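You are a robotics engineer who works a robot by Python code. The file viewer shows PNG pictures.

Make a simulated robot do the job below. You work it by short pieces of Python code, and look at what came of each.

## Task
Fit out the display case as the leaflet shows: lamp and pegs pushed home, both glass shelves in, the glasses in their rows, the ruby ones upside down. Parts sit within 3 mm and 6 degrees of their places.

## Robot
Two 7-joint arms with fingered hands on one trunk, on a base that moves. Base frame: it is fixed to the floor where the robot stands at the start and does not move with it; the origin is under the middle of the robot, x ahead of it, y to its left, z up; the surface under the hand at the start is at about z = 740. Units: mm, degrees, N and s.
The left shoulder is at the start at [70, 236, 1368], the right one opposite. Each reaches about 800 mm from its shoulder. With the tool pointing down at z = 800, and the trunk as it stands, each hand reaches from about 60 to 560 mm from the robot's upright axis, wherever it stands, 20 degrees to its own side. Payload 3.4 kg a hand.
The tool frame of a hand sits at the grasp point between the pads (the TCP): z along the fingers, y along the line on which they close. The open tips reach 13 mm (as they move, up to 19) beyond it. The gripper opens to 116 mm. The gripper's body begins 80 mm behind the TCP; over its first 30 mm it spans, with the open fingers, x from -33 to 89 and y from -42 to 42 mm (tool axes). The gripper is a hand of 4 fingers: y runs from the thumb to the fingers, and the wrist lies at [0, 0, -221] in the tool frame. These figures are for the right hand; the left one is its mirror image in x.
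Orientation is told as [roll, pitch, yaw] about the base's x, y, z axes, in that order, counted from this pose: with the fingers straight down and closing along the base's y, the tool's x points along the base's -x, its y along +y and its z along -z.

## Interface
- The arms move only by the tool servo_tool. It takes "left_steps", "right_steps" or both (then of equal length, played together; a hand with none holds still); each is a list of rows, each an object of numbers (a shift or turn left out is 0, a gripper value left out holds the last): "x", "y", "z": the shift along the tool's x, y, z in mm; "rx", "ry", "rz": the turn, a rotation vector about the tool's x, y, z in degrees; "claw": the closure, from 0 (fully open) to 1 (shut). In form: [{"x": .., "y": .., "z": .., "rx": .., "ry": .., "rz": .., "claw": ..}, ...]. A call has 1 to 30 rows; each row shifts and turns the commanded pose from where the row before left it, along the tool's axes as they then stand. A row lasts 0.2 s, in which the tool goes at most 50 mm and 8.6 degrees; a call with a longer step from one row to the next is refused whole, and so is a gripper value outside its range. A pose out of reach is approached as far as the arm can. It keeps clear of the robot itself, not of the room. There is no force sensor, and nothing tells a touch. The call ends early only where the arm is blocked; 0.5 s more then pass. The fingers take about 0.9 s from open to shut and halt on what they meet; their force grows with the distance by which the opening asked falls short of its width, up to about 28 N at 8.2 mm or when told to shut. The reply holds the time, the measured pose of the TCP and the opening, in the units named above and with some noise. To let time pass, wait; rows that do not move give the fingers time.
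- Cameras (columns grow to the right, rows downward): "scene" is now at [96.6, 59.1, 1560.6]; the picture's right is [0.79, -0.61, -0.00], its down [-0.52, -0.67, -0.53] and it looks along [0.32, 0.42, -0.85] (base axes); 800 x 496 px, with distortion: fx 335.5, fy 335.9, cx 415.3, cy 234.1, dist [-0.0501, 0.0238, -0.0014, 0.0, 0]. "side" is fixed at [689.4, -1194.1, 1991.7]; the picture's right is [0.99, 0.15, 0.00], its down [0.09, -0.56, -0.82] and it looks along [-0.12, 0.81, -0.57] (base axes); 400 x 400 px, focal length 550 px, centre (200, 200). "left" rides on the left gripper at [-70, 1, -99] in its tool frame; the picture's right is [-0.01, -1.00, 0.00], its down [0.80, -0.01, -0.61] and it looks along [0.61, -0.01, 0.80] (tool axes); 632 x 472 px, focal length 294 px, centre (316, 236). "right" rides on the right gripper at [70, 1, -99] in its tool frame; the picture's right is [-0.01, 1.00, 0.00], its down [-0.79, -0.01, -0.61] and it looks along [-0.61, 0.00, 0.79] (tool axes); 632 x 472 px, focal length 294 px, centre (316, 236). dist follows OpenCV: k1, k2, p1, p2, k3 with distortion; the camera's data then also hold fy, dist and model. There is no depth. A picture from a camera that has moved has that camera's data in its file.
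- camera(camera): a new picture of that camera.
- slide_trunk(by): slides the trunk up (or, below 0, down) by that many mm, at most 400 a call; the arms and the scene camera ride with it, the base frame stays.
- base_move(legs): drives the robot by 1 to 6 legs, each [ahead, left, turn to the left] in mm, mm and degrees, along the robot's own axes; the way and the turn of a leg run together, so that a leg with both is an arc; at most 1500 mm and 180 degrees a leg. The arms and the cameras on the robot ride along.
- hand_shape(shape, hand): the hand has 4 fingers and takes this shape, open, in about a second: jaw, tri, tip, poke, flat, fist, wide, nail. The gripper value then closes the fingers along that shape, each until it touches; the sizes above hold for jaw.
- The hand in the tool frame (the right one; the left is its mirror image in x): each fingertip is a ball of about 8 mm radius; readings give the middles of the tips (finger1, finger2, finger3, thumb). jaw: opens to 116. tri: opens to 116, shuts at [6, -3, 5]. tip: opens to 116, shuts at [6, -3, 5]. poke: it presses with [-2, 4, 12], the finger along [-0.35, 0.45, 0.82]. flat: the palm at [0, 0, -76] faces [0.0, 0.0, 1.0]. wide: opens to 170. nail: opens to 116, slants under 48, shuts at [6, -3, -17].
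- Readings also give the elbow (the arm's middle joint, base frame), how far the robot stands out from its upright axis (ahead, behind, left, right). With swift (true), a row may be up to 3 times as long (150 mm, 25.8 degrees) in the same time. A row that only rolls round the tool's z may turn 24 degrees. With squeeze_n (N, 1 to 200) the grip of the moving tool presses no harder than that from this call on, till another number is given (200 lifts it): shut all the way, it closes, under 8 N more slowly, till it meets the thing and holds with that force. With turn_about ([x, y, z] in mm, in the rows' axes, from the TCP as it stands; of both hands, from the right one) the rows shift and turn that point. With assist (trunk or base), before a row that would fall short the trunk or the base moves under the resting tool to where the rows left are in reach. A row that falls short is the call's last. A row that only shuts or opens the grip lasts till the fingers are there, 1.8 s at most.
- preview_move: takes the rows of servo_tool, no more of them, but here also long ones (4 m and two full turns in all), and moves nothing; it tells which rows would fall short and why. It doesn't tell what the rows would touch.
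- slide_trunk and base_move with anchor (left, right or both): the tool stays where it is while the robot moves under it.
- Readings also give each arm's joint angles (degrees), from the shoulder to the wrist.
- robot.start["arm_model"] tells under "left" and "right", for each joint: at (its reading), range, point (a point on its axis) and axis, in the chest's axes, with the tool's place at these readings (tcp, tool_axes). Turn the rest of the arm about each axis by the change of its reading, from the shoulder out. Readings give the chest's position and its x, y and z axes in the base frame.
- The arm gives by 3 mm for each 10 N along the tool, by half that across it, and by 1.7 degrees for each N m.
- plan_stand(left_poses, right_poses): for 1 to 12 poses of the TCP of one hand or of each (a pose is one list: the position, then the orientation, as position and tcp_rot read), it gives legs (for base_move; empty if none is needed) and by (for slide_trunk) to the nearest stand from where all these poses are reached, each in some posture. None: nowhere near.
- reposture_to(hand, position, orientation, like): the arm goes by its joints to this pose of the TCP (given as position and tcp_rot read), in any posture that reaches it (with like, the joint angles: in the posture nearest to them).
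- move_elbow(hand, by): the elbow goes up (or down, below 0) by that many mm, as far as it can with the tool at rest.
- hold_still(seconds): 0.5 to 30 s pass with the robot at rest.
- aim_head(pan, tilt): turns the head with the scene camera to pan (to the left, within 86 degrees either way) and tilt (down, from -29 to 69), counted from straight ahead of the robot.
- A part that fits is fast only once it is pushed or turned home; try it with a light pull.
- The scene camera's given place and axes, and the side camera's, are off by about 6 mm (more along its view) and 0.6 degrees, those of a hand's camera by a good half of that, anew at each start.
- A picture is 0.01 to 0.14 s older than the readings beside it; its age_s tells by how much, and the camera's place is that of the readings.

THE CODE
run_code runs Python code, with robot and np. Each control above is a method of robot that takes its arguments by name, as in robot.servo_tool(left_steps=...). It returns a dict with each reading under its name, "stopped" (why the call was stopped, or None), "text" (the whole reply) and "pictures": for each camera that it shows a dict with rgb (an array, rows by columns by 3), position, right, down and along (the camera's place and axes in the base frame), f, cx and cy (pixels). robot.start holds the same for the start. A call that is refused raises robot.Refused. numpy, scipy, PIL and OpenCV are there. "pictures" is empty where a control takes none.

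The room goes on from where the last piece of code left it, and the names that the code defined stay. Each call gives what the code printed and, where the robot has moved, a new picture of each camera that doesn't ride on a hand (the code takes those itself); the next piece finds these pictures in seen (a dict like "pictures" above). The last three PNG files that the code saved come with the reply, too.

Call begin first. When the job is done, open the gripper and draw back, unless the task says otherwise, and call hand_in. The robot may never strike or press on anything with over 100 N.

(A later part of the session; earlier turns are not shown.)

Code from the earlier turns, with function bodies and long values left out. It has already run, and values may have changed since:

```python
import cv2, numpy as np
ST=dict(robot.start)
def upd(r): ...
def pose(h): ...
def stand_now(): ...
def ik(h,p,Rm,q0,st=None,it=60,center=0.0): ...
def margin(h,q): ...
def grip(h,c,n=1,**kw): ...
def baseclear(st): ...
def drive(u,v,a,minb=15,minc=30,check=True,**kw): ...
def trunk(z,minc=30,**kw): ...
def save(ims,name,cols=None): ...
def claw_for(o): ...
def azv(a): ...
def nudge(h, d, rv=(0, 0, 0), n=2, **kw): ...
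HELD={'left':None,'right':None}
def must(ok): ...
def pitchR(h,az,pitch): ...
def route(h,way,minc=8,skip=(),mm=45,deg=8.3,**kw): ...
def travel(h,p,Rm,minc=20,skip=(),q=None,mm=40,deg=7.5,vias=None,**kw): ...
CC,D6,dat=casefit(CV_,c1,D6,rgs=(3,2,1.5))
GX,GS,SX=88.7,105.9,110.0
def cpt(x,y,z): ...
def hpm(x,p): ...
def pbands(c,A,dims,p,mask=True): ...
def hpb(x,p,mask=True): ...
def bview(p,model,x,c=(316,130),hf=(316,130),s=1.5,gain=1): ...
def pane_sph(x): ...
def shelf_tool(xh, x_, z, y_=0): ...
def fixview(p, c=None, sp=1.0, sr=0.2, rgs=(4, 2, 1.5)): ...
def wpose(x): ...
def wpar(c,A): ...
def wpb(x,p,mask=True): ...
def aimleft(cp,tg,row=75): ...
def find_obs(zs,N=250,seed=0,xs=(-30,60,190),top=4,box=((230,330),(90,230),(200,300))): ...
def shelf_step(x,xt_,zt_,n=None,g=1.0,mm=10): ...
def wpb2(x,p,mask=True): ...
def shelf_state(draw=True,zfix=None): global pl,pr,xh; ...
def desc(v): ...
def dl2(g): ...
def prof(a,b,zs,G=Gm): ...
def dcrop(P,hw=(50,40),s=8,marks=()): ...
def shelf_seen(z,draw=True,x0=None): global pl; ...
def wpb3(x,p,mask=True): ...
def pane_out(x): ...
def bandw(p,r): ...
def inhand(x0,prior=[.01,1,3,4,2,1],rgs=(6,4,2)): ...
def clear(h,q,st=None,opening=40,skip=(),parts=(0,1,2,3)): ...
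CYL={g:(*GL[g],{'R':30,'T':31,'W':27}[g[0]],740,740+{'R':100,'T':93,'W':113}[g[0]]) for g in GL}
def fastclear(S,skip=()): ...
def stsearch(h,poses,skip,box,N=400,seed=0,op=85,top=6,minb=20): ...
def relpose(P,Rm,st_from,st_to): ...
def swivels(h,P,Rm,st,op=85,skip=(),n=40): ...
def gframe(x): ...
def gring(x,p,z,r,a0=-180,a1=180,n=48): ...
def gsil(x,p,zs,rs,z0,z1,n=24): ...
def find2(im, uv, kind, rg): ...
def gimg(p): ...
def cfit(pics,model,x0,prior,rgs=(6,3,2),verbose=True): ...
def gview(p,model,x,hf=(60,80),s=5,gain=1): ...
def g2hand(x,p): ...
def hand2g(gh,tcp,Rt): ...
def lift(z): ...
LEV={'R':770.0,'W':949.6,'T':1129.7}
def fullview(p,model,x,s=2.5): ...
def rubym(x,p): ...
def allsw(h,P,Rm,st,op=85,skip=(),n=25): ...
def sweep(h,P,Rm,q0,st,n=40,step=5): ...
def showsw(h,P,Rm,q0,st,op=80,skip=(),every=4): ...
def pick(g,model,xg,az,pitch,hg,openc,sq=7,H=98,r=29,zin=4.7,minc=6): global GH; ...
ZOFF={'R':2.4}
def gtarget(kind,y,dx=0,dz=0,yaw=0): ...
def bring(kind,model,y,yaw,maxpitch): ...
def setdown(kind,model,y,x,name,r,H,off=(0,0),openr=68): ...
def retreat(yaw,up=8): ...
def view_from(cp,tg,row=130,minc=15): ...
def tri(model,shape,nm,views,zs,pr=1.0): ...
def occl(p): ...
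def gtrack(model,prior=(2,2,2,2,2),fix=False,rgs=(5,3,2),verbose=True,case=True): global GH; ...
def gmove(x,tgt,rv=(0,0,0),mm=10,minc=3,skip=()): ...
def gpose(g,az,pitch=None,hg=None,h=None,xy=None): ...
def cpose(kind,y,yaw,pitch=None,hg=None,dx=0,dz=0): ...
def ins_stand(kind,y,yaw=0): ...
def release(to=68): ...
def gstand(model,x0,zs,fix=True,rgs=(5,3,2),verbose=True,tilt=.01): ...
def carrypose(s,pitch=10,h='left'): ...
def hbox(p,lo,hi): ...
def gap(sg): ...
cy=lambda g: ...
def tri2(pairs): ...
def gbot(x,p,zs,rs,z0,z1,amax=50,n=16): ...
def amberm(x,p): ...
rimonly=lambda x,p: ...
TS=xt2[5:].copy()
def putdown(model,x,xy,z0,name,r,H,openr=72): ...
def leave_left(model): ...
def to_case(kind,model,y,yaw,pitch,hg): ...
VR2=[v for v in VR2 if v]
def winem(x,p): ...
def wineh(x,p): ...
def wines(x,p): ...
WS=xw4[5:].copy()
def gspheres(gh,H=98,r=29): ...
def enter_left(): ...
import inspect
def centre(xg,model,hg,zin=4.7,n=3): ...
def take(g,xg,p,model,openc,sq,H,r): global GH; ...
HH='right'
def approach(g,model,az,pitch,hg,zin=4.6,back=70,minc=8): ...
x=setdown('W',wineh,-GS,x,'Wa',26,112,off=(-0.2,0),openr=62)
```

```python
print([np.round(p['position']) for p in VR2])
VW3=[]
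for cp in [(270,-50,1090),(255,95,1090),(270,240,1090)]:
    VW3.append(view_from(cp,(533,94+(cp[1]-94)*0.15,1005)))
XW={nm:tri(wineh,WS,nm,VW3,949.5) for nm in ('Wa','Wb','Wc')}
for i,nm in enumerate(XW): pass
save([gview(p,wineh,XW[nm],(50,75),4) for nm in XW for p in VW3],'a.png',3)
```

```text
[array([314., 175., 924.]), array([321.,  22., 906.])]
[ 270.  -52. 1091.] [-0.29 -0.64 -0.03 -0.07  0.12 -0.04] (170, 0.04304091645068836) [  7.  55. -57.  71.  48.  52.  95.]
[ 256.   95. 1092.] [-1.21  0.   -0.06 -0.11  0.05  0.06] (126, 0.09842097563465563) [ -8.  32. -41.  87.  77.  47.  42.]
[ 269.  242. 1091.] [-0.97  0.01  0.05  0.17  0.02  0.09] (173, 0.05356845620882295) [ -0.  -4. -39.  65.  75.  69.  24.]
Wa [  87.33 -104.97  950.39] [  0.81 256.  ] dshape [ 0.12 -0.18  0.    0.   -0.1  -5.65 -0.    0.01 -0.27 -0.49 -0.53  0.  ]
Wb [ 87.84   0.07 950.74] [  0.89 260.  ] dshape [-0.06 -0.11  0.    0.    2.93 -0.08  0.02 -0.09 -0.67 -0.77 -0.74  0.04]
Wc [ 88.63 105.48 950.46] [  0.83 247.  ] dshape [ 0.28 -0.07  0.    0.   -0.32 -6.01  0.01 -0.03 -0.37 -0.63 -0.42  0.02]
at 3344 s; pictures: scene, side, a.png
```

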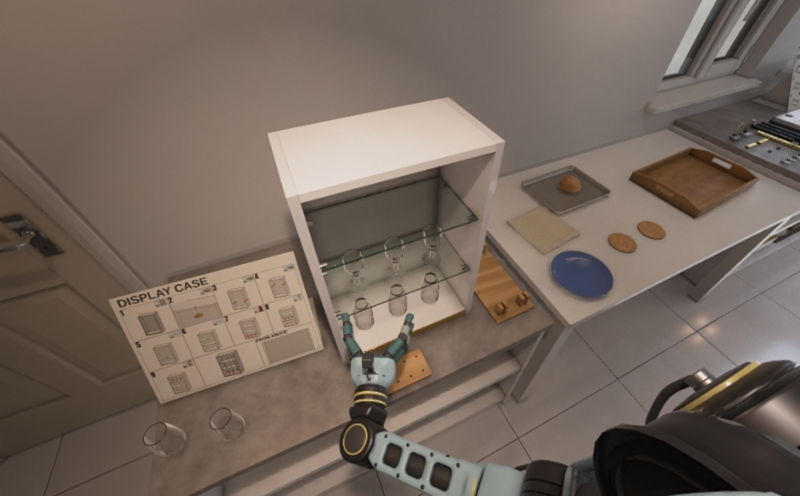

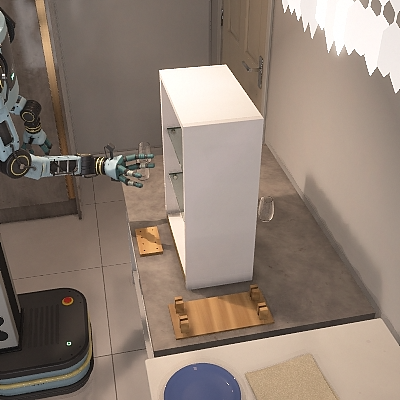

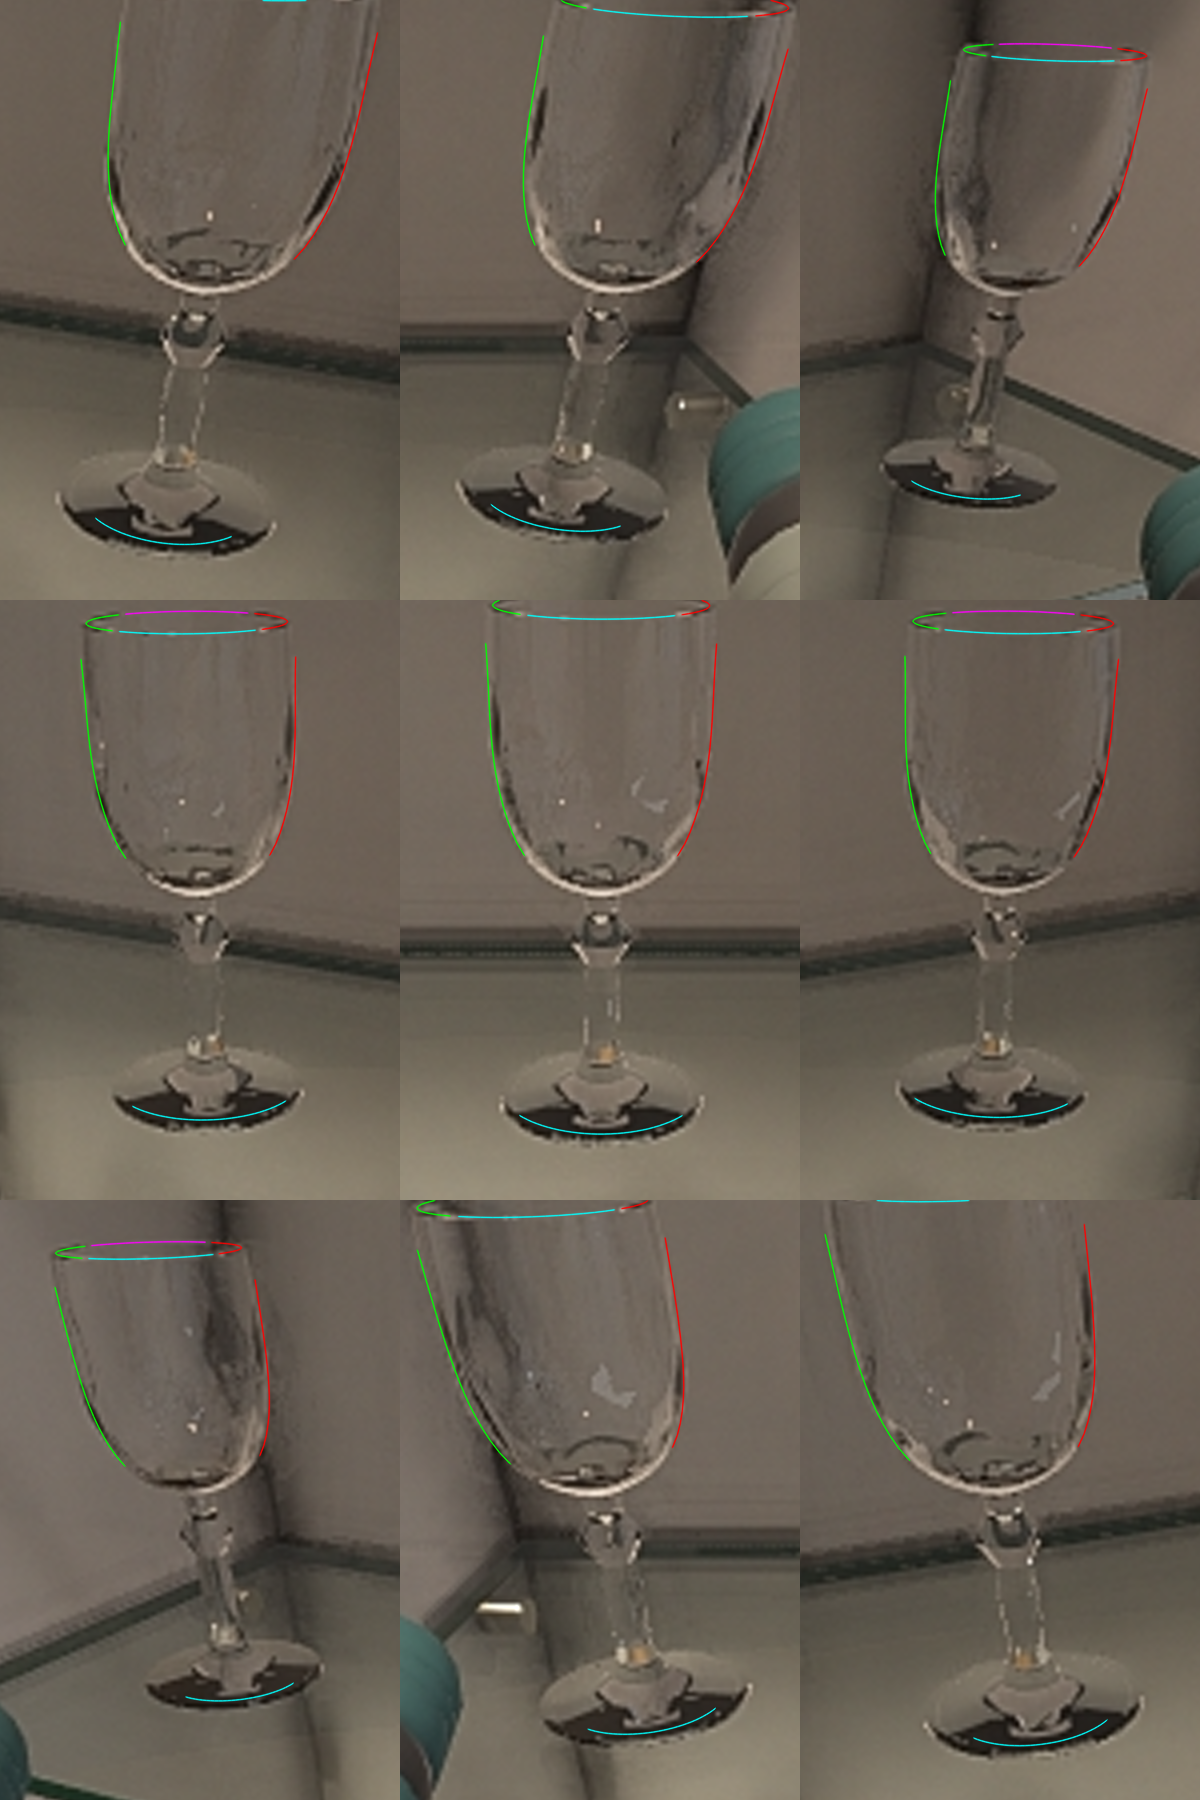

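```python
for nm in XW: CYL[nm]=(*XW[nm][:2],*CYL[nm][2:])
def reach_in(nm,kind,model,yaw,pitch,hg,openr,zin=4.6):
    zs=LEV[kind]+ZOFF[kind]; g=np.r_[CYL[nm][:2],LEV[kind]+hg]; Rm=pitchR(HH,CC[2]+yaw,pitch); Pg=g-Rm[:,2]*zin; d=azv(CC[2]+yaw)
    must(travel(HH,Pg-d*150,Rm,minc=12)); grip(HH,claw_for(openr),2)
    must(route(HH,[(Pg-d*55,Rm)],minc=5,mm=20)); 
    xs,p=gstand(model,g,zs,fix=False); e=p['R'].T@(np.r_[xs[:2],xs[2]+hg]-p['tcp'])-[0,0,zin]; print('err',e)
    Pg=np.r_[xs[:2],xs[2]+hg]-Rm[:,2]*zin
    must(route(HH,[(Pg-d*25,Rm)],minc=4,mm=12,skip=(nm,)))
    xs,p=gstand(model,xs,zs,fix=False); e=p['R'].T@(np.r_[xs[:2],xs[2]+hg]-p['tcp'])-[0,0,zin]; print('err',e); assert abs(e[1])<3.5
    must(route(HH,[(np.r_[xs[:2],xs[2]+hg]-Rm[:,2]*zin,Rm)],minc=4,mm=9,skip=(nm,)))
    for i in range(4):
        xs,p=gstand(model,xs,zs,fix=False); e=p['R'].T@(np.r_[xs[:2],xs[2]+hg]-p['tcp'])-[0,0,zin]; print('err',e)
        if abs(e[0])<1.5 and abs(e[1])<0.7 and abs(e[2])<0.9: break
        assert np.abs(e).max()<6
        if i<3: nudge(HH,p['R']@e,n=2)
    save([fullview(p,model,xs)],'a.png'); return xs,p
xs,p=reach_in('Wa','W',wineh,-6,1,85.5,62); print(np.round(ST['right_joint angles']))
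```

```text
stands [  87.65 -103.79  949.69] q [  0.94 121.  ] | fix None cam [ 374.    6. 1107.]
err [ 4.14  2.61 54.79]
stands [  87.14 -104.17  950.45] q [  0.98 124.  ] | fix None cam [ 403.    0. 1113.]
err [-1.63 -0.59 24.76]
stands [  87.16 -104.36  950.41] q [  0.91 127.  ] | fix None cam [ 429.   -3. 1113.]
err [-2.54 -0.54 -1.44]
stands [  88.   -104.12  949.96] q [  0.88 129.  ] | fix None cam [ 427.   -2. 1110.]
err [0.1  0.55 1.43]
stands [  88.11 -104.43  949.92] q [  0.9 130. ] | fix None cam [ 429.   -3. 1109.]
err [ 0.61 -0.46 -0.74]
[ 20.  26. -38.  54.  74.  33.  59.]
at 3358 s; pictures: scene, side, a.png
```

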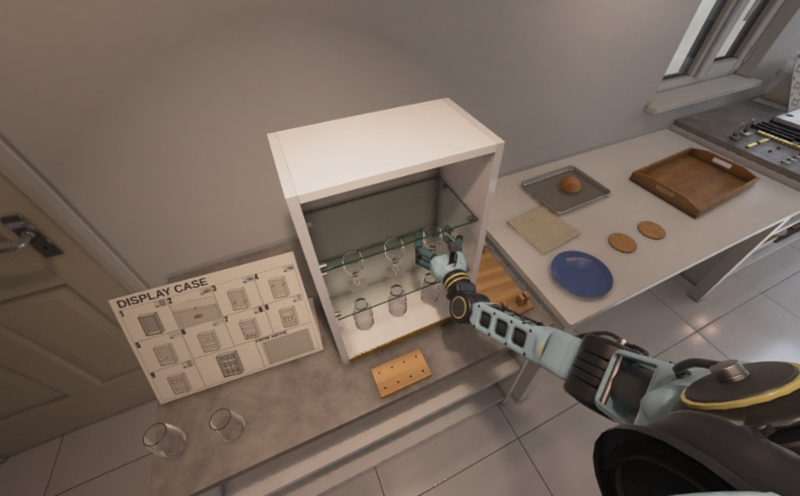

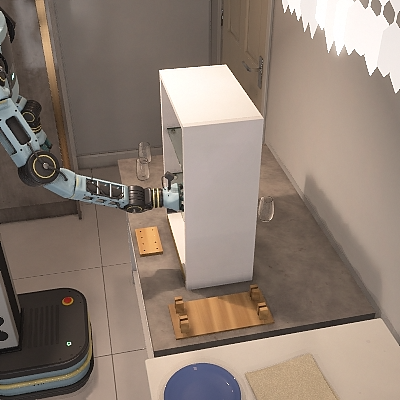

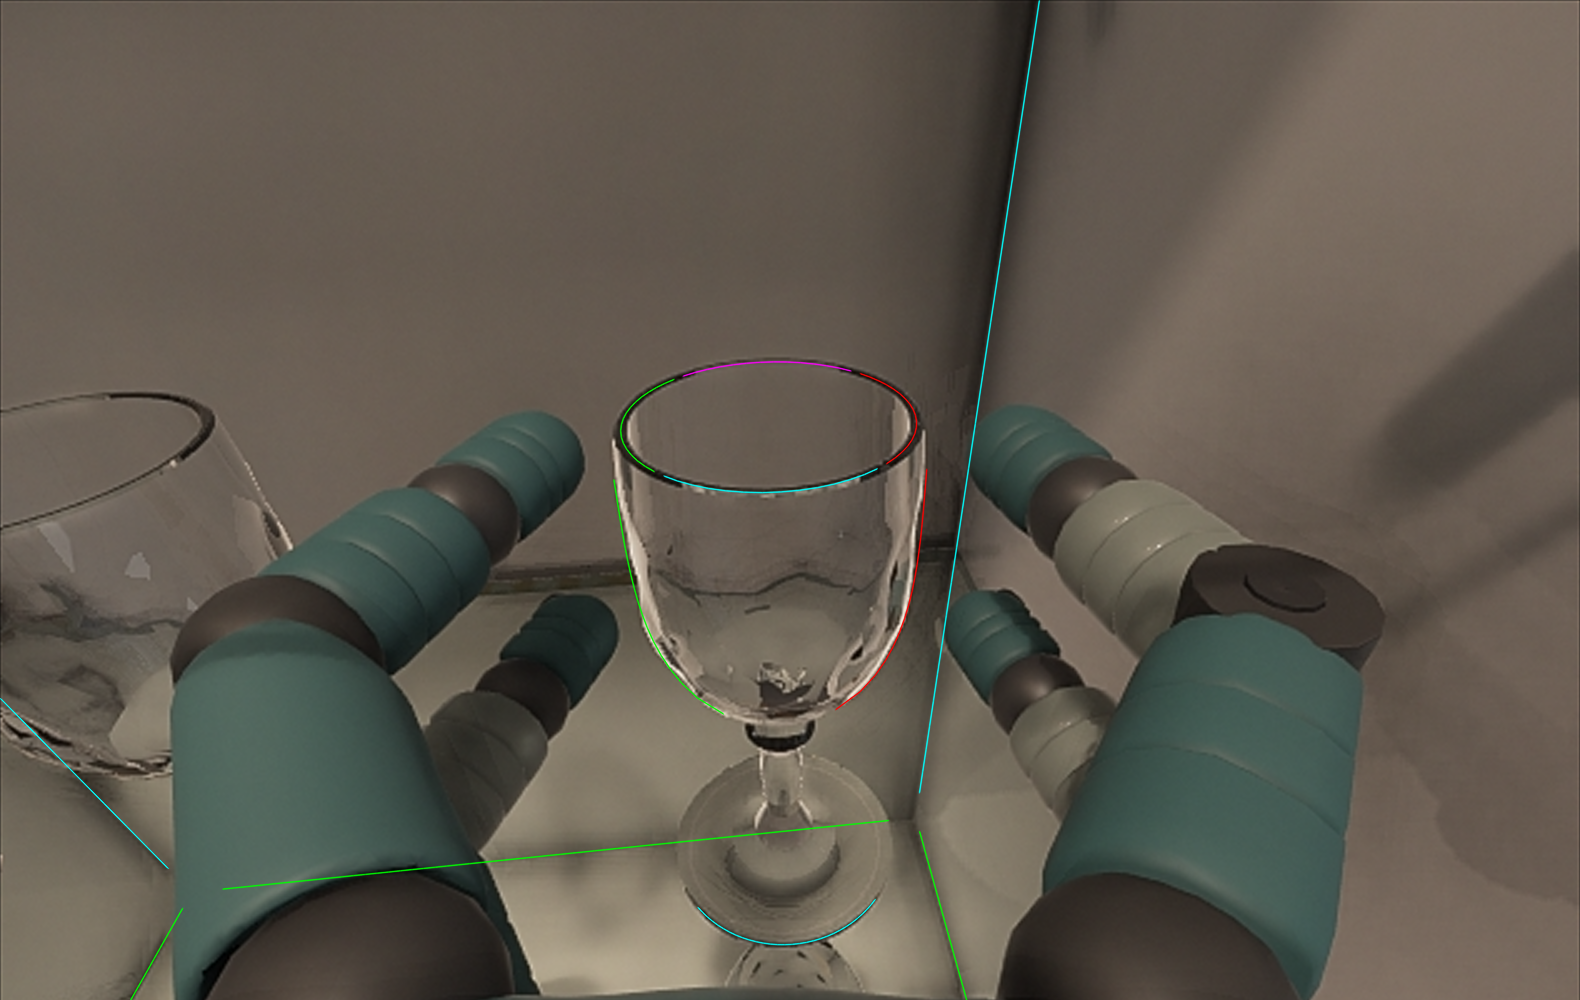

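```python
def fine_down(model,kind,tgt,tol=0.75,tries=5):
    """glass in hand just above the shelf; tgt in case xy. Lower until it touches, retry if off."""
    z0=LEV[kind]+ZOFF[kind]+(0.8 if HH=='right' else 0); T=cpt(tgt[0],tgt[1],0)[:2]; bias=np.zeros(2)
    for k in range(tries):
        x,p=gtrack(model,rgs=(3,2),verbose=False)
        for j in range(3):
            e=np.r_[T-bias,z0+2.5]-x[:3]
            if np.abs(e[:2]).max()<0.7 and abs(e[2])<1.5: break
            nudge(HH,e*[0.85,0.85,1],n=3); x,p=gtrack(model,rgs=(3,2),verbose=False)
        xa=x.copy(); nudge(HH,np.r_[(T-bias-x[:2])*0.7,z0-0.8-x[2]],n=3); x,p=gtrack(model,rgs=(3,2))
        e=x[:2]-T; print('  above',np.round(xa[:2]-T,1),round(xa[2]-z0,1),'down',np.round(e,1),round(x[2]-z0,1))
        if np.linalg.norm(e)<tol*1.2 and x[2]<z0+0.9: return x,p
        if k<tries-1: nudge(HH,[0,0,3],n=2)
    return x,p
grip(HH,claw_for(56),2,squeeze_n=6); grip(HH,1,3,squeeze_n=6); GH=g2hand(xs,p); x,p=gtrack(wineh)
HELD[HH]=gspheres(GH,112,26); cy=CYL.pop('Wa')
nudge(HH,[0,0,3.5],n=3); x,p=gtrack(wineh)
x,p=fine_down(wineh,'W',(88.8,-105.6)); save([fullview(p,wineh,x)],'a.png')
```

```text
glass [  87.98 -104.8   950.28] tilt [ 0.3  -0.38] q [  0.89 116.  ] | hand [-84.51   0.31   5.19] -1.3 35.8 | fix None
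glass [  89.18 -106.27  954.45] tilt [ 0.11 -0.81] q [  0.81 113.  ] | hand [-84.6    0.44   5.99] -1.7 35.8 | fix None
glass [  88.22 -104.87  949.52] tilt [-0.04 -0.07] q [  0.86 111.  ] | hand [-84.15   0.5    4.4 ] -0.9 35.8 | fix None
  above [-1.3 -0.4] 3.1 down [-0.6  0.7] -0.6
glass [  88.97 -106.78  950.01] tilt [ 0.05 -0.12] q [  0.83 112.  ] | hand [-84.35   0.42   4.57] -1.0 35.8 | fix None
  above [-0.7  0.1] 1.8 down [ 0.2 -1.2] -0.1
glass [  88.39 -104.73  950.9 ] tilt [-0.01 -0.17] q [  0.89 116.  ] | hand [-84.28   0.68   4.63] -1.0 36.0 | fix None
  above [1.1 0.1] 1.3 down [-0.4  0.9] 0.8
glass [  88.6  -105.21  950.04] tilt [-0.01 -0.24] q [  0.85 115.  ] | hand [-84.11   0.46   4.64] -1.0 35.9 | fix None
  above [-0.4 -0. ] 1.8 down [-0.2  0.4] -0.1
at 3387 s; pictures: scene, side, a.png
```

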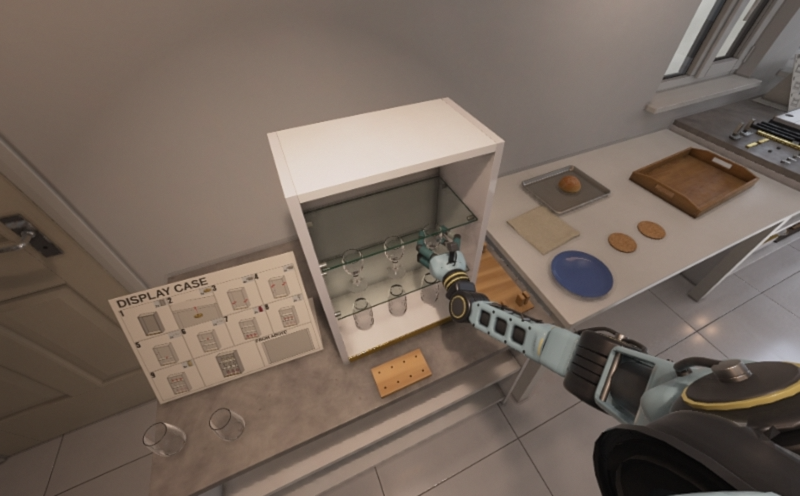

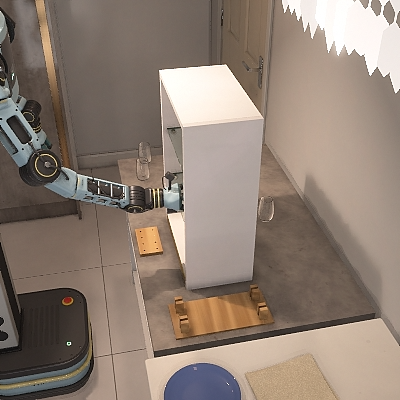

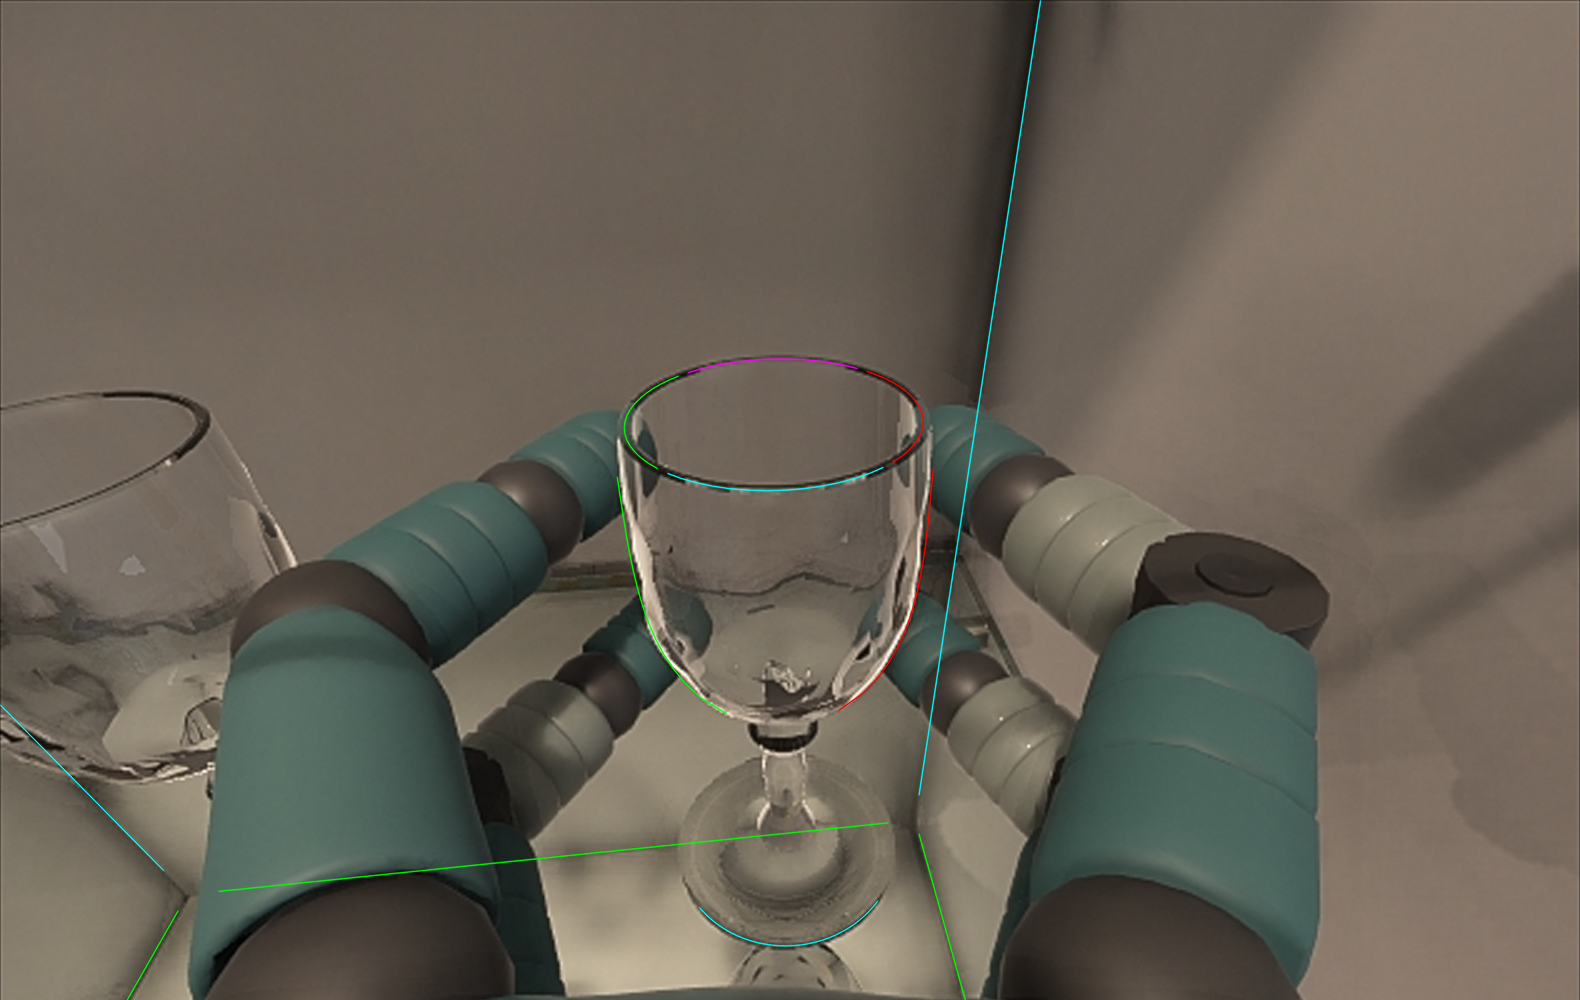

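```python
print(release(62)); xs,p=gstand(wineh,x,949.9,fix=False); CYL['Wa']=(*xs[:2],*cy[2:])
retreat(-6,up=3)
VW4=[]
for cp in [(275,-60,1100),(255,70,1100),(275,220,1100)]:
    VW4.append(view_from(cp,(533,94+(cp[1]-94)*0.15,1005)))
def winer(x,p): L=wineh(x,p); return L[:-1]
XW={nm:tri(winer,WS,nm,VW4,949.5) for nm in ('Wa','Wb','Wc')}
save([gview(p,winer,XW['Wa'],(60,100),4) for p in VW4],'a.png',3)
```

```text
61.2
stands [  90.03 -105.24  949.95] q [  0.86 129.  ] | fix None cam [ 432.   -4. 1107.]
[ 277.  -58. 1102.] [-1.13 -0.06 -0.6  -0.03 -0.01 -0.13] (170, 0.1845054193929274) [  6.  58. -54.  74.  45.  49.  99.]
[ 253.   71. 1099.] [-1.27 -0.06  0.04 -0.03  0.02 -0.02] (140, 0.03551611954619674) [-12.  36. -37.  91.  74.  41.  47.]
[ 275.  219. 1100.] [-2.16 -0.07 -0.05  0.06 -0.    0.16] (127, 0.08100554830588491) [ -5.  -1. -36.  74.  76.  61.  21.]
Wa [  87.47 -105.44  950.56] [  0.98 195.  ] dshape [-0.04 -0.12  0.    0.    0.    0.    0.02 -0.1  -0.22 -0.36 -0.39  0.03]
Wb [ 87.64  -0.05 950.61] [  0.97 217.  ] dshape [-0.04 -0.19  0.    0.    0.    0.    0.03 -0.15 -0.69 -0.78 -0.74  0.01]
Wc [ 88.55 105.42 950.58] [  0.95 206.  ] dshape [-0.01 -0.05  0.    0.    0.    0.    0.01 -0.04 -0.22 -0.45 -0.65 -0.02]
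at 3403 s; pictures: scene, side, a.png
```

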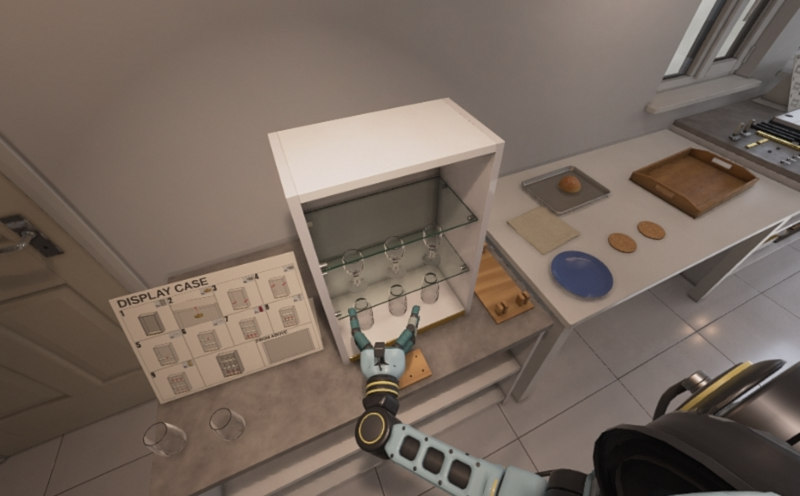

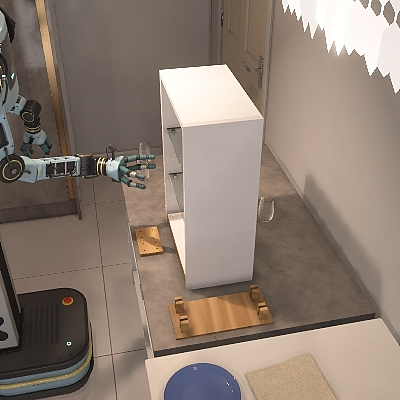

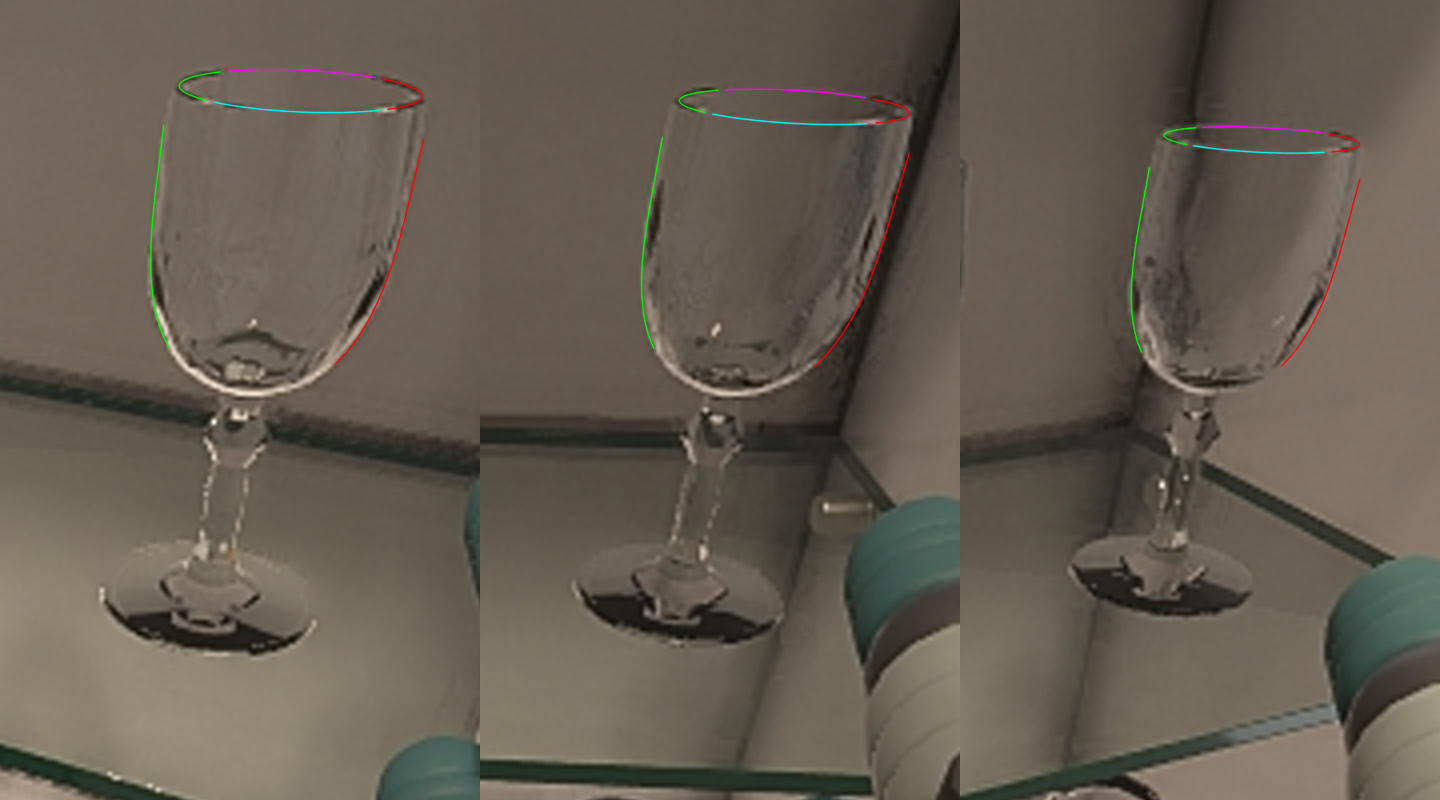

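```python
for nm in XW: CYL[nm]=(*XW[nm][:2],*CYL[nm][2:])
ZOFF['T']=-0.3
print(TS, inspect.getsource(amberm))
Pg,Rg=gpose('T1',0,11,50); Pp=Pg-Rg[:,2]*90
q0=np.array(ST['right_joint angles'],float); print(q0)
for st in [(-200,850,0,1200),(-200,800,0,1200),(-230,850,0,1150),(-180,850,0,1230),(-200,880,0,1180)]:
    q,ok=ik('right',Pp,Rg,[-15,40,-30,95,85,45,40],st); q2,ok2=ik('right',Pg,Rg,q,st)
    print(st,np.round(q),np.round(q2),ok,ok2,margin('right',q),margin('right',q2),clear('right',q2,st,76,skip=('T1',)),clear('left',ST['left_joint angles'],st,40),baseclear(st))
```

```text
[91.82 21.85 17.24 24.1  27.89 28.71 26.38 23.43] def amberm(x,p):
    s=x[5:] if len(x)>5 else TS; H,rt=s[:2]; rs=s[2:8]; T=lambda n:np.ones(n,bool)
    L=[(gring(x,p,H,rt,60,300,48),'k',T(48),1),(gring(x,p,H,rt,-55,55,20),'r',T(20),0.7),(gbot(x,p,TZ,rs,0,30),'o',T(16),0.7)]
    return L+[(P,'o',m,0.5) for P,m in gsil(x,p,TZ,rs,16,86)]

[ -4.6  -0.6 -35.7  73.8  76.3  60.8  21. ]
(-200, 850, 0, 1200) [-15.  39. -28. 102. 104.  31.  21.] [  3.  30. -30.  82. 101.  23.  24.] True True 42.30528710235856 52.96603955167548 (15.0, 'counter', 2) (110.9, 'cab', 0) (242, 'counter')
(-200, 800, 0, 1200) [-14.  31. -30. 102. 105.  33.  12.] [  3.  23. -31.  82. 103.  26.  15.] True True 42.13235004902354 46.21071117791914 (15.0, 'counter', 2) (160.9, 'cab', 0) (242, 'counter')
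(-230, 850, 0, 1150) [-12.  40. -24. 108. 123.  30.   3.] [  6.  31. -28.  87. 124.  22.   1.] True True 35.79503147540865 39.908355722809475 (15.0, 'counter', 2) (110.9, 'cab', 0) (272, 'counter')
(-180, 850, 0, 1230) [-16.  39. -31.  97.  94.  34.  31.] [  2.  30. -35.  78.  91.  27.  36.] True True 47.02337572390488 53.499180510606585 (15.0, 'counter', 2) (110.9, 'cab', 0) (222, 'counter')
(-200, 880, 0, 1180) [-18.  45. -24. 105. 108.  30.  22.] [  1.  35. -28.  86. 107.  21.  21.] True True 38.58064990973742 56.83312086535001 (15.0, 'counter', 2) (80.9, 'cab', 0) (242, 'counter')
at 3403 s; pictures: none, as the robot has not moved
```

```python
def goto_pick(g,az,pitch,hg,st,back=90,op=76):
    s=stand_now(); must(drive(-330,s[1],0,minc=15)); grip(HH,claw_for(op))
    Pg,Rg=gpose(g,az,pitch,hg); Pp=Pg-Rg[:,2]*back; P1,R1_=relpose(Pp,Rg,st,stand_now())
    must(travel(HH,P1,R1_,minc=25)); print(np.round(ST[HH+'_joint angles']))
    must(drive(-330,st[1],st[2])); must(drive(*st[:3])); must(trunk(st[3]+15,minc=15)); print(pose(HH)[0],Pp)
goto_pick('T1',0,11,50,(-190,820,0,1225))
upd(robot.aim_head(pan=-25,tilt=50))
xs,p=gstand(amberm,np.r_[CYL['T1'][:2],740],740.0,fix=False,verbose=False); print(xs,cfit.q); save([fullview(p,amberm,xs)],'a.png')
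```

```text
base [-337.8   315.14    0.6 ]
[-17.  29. -26.  98.  93.  29.  23.]
base [-322.35  821.76   -0.8 ]
base [-194.24  820.05    0.1 ]
chest 1242.2
[294.33 588.85 824.7 ] [298.35 583.11 808.03]
[390.64 582.55 740.3    0.     0.  ] (0.9848484848484849, 132)
at 3419 s; pictures: scene, side, a.png
```

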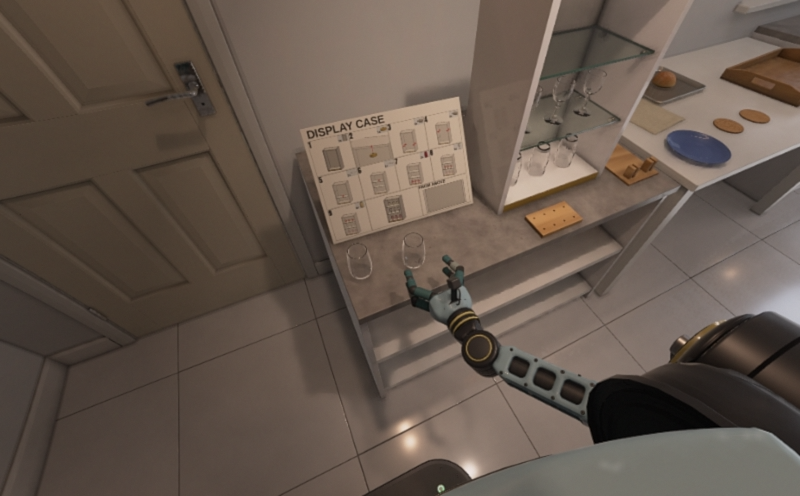

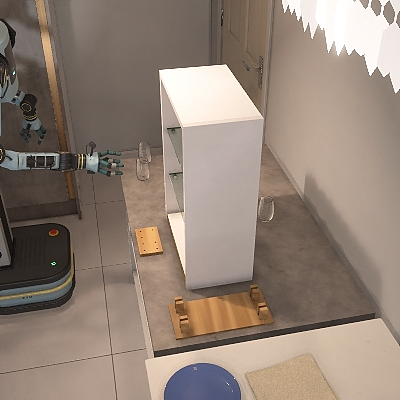

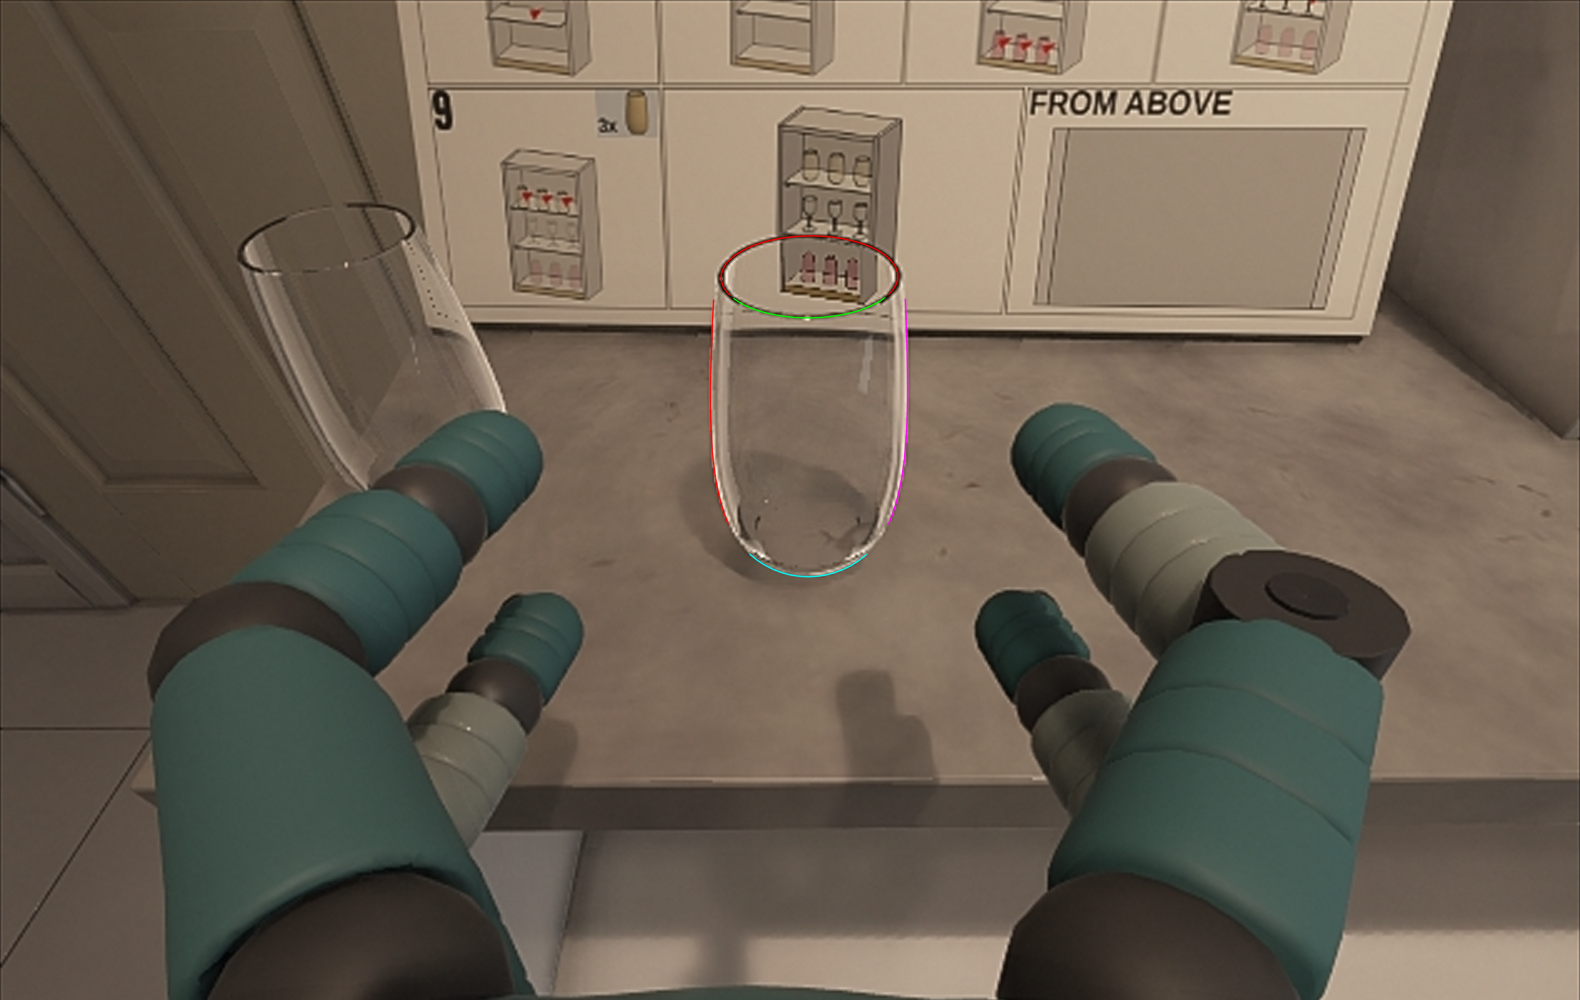

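```python
CYL['T1']=(*xs[:2],*CYL['T1'][2:])
xs,p=approach('T1',amberm,0,11,50); print(ST['right_fingertips'],np.round(ST['right_joint angles']))
```

```text
right at [318.39 584.58 806.4 ] err [-0.88 -2.03 -2.18] [-0.15  0.1  -0.29] open 77.1
pre [391.17 582.13 741.09] [  0.95 132.  ]
glass [391.52 582.77 740.76] [  0.9 131. ] err in tool [-0.23 -0.53 -1.11]
glass [391.98 582.15 740.35] [  0.89 132.  ] err in tool [ 0.32 -0.92 -0.35]
glass [391.35 582.72 740.52] [  0.9 132. ] err in tool [-0.2  -0.35  0.15]
[[18.9, 45.5, 5.8], [-18.9, 45.0, 5.5], [-19.5, -46.4, 4.5], [18.8, -46.3, 5.9]] [  4.  23. -32.  71.  83.  26.  38.]
at 3426 s; pictures: scene, side, a.png
```

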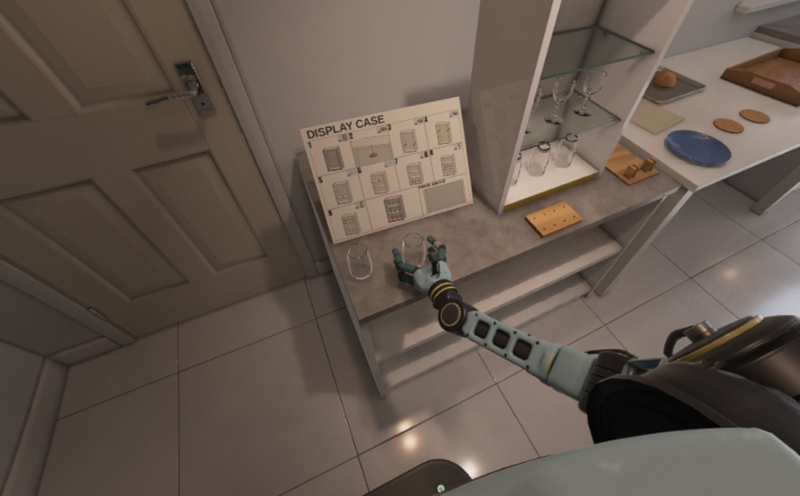

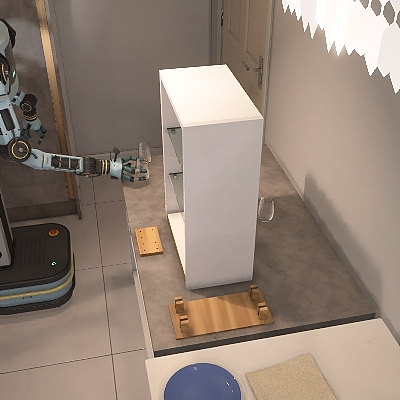

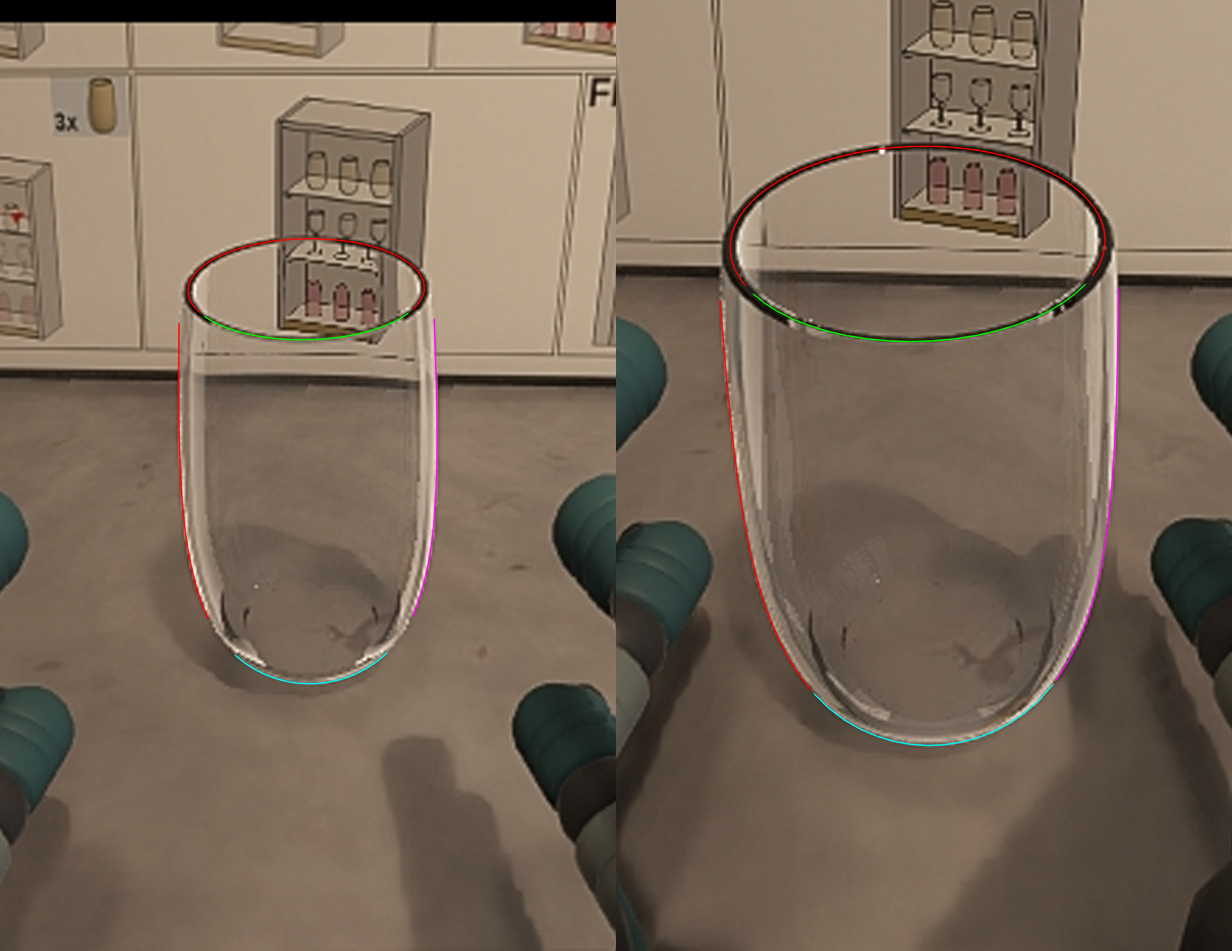

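```python
x=take('T1',xs,p,amberm,66,7,92,29)
```

```text
46.0 [[18.8, 30.4, 3.9], [-18.8, 33.7, 4.5], [-18.5, -32.5, 3.8], [19.6, -30.1, 4.8]]
glass [390.97 582.39 740.66] tilt [ 0.29 -0.25] q [  0.88 114.  ] | hand [-49.2   -0.26  13.89] -11.3 46.0 | fix None
glass [391.31 581.57 751.36] tilt [ 0.37 -0.41] q [  0.89 114.  ] | hand [-49.25  -0.23  14.01] -11.4 46.0 | fix None
glass [391.28 581.52 751.33] tilt [ 0.33 -0.4 ] q [  0.89 114.  ] | hand [-49.24  -0.18  13.97] -11.4 46.0 | fix None
[[18.8, 30.4, 3.9], [-18.8, 33.7, 4.5], [-18.5, -32.5, 3.8], [19.6, -30.1, 4.8]]
at 3440 s; pictures: scene, side, a.png
```

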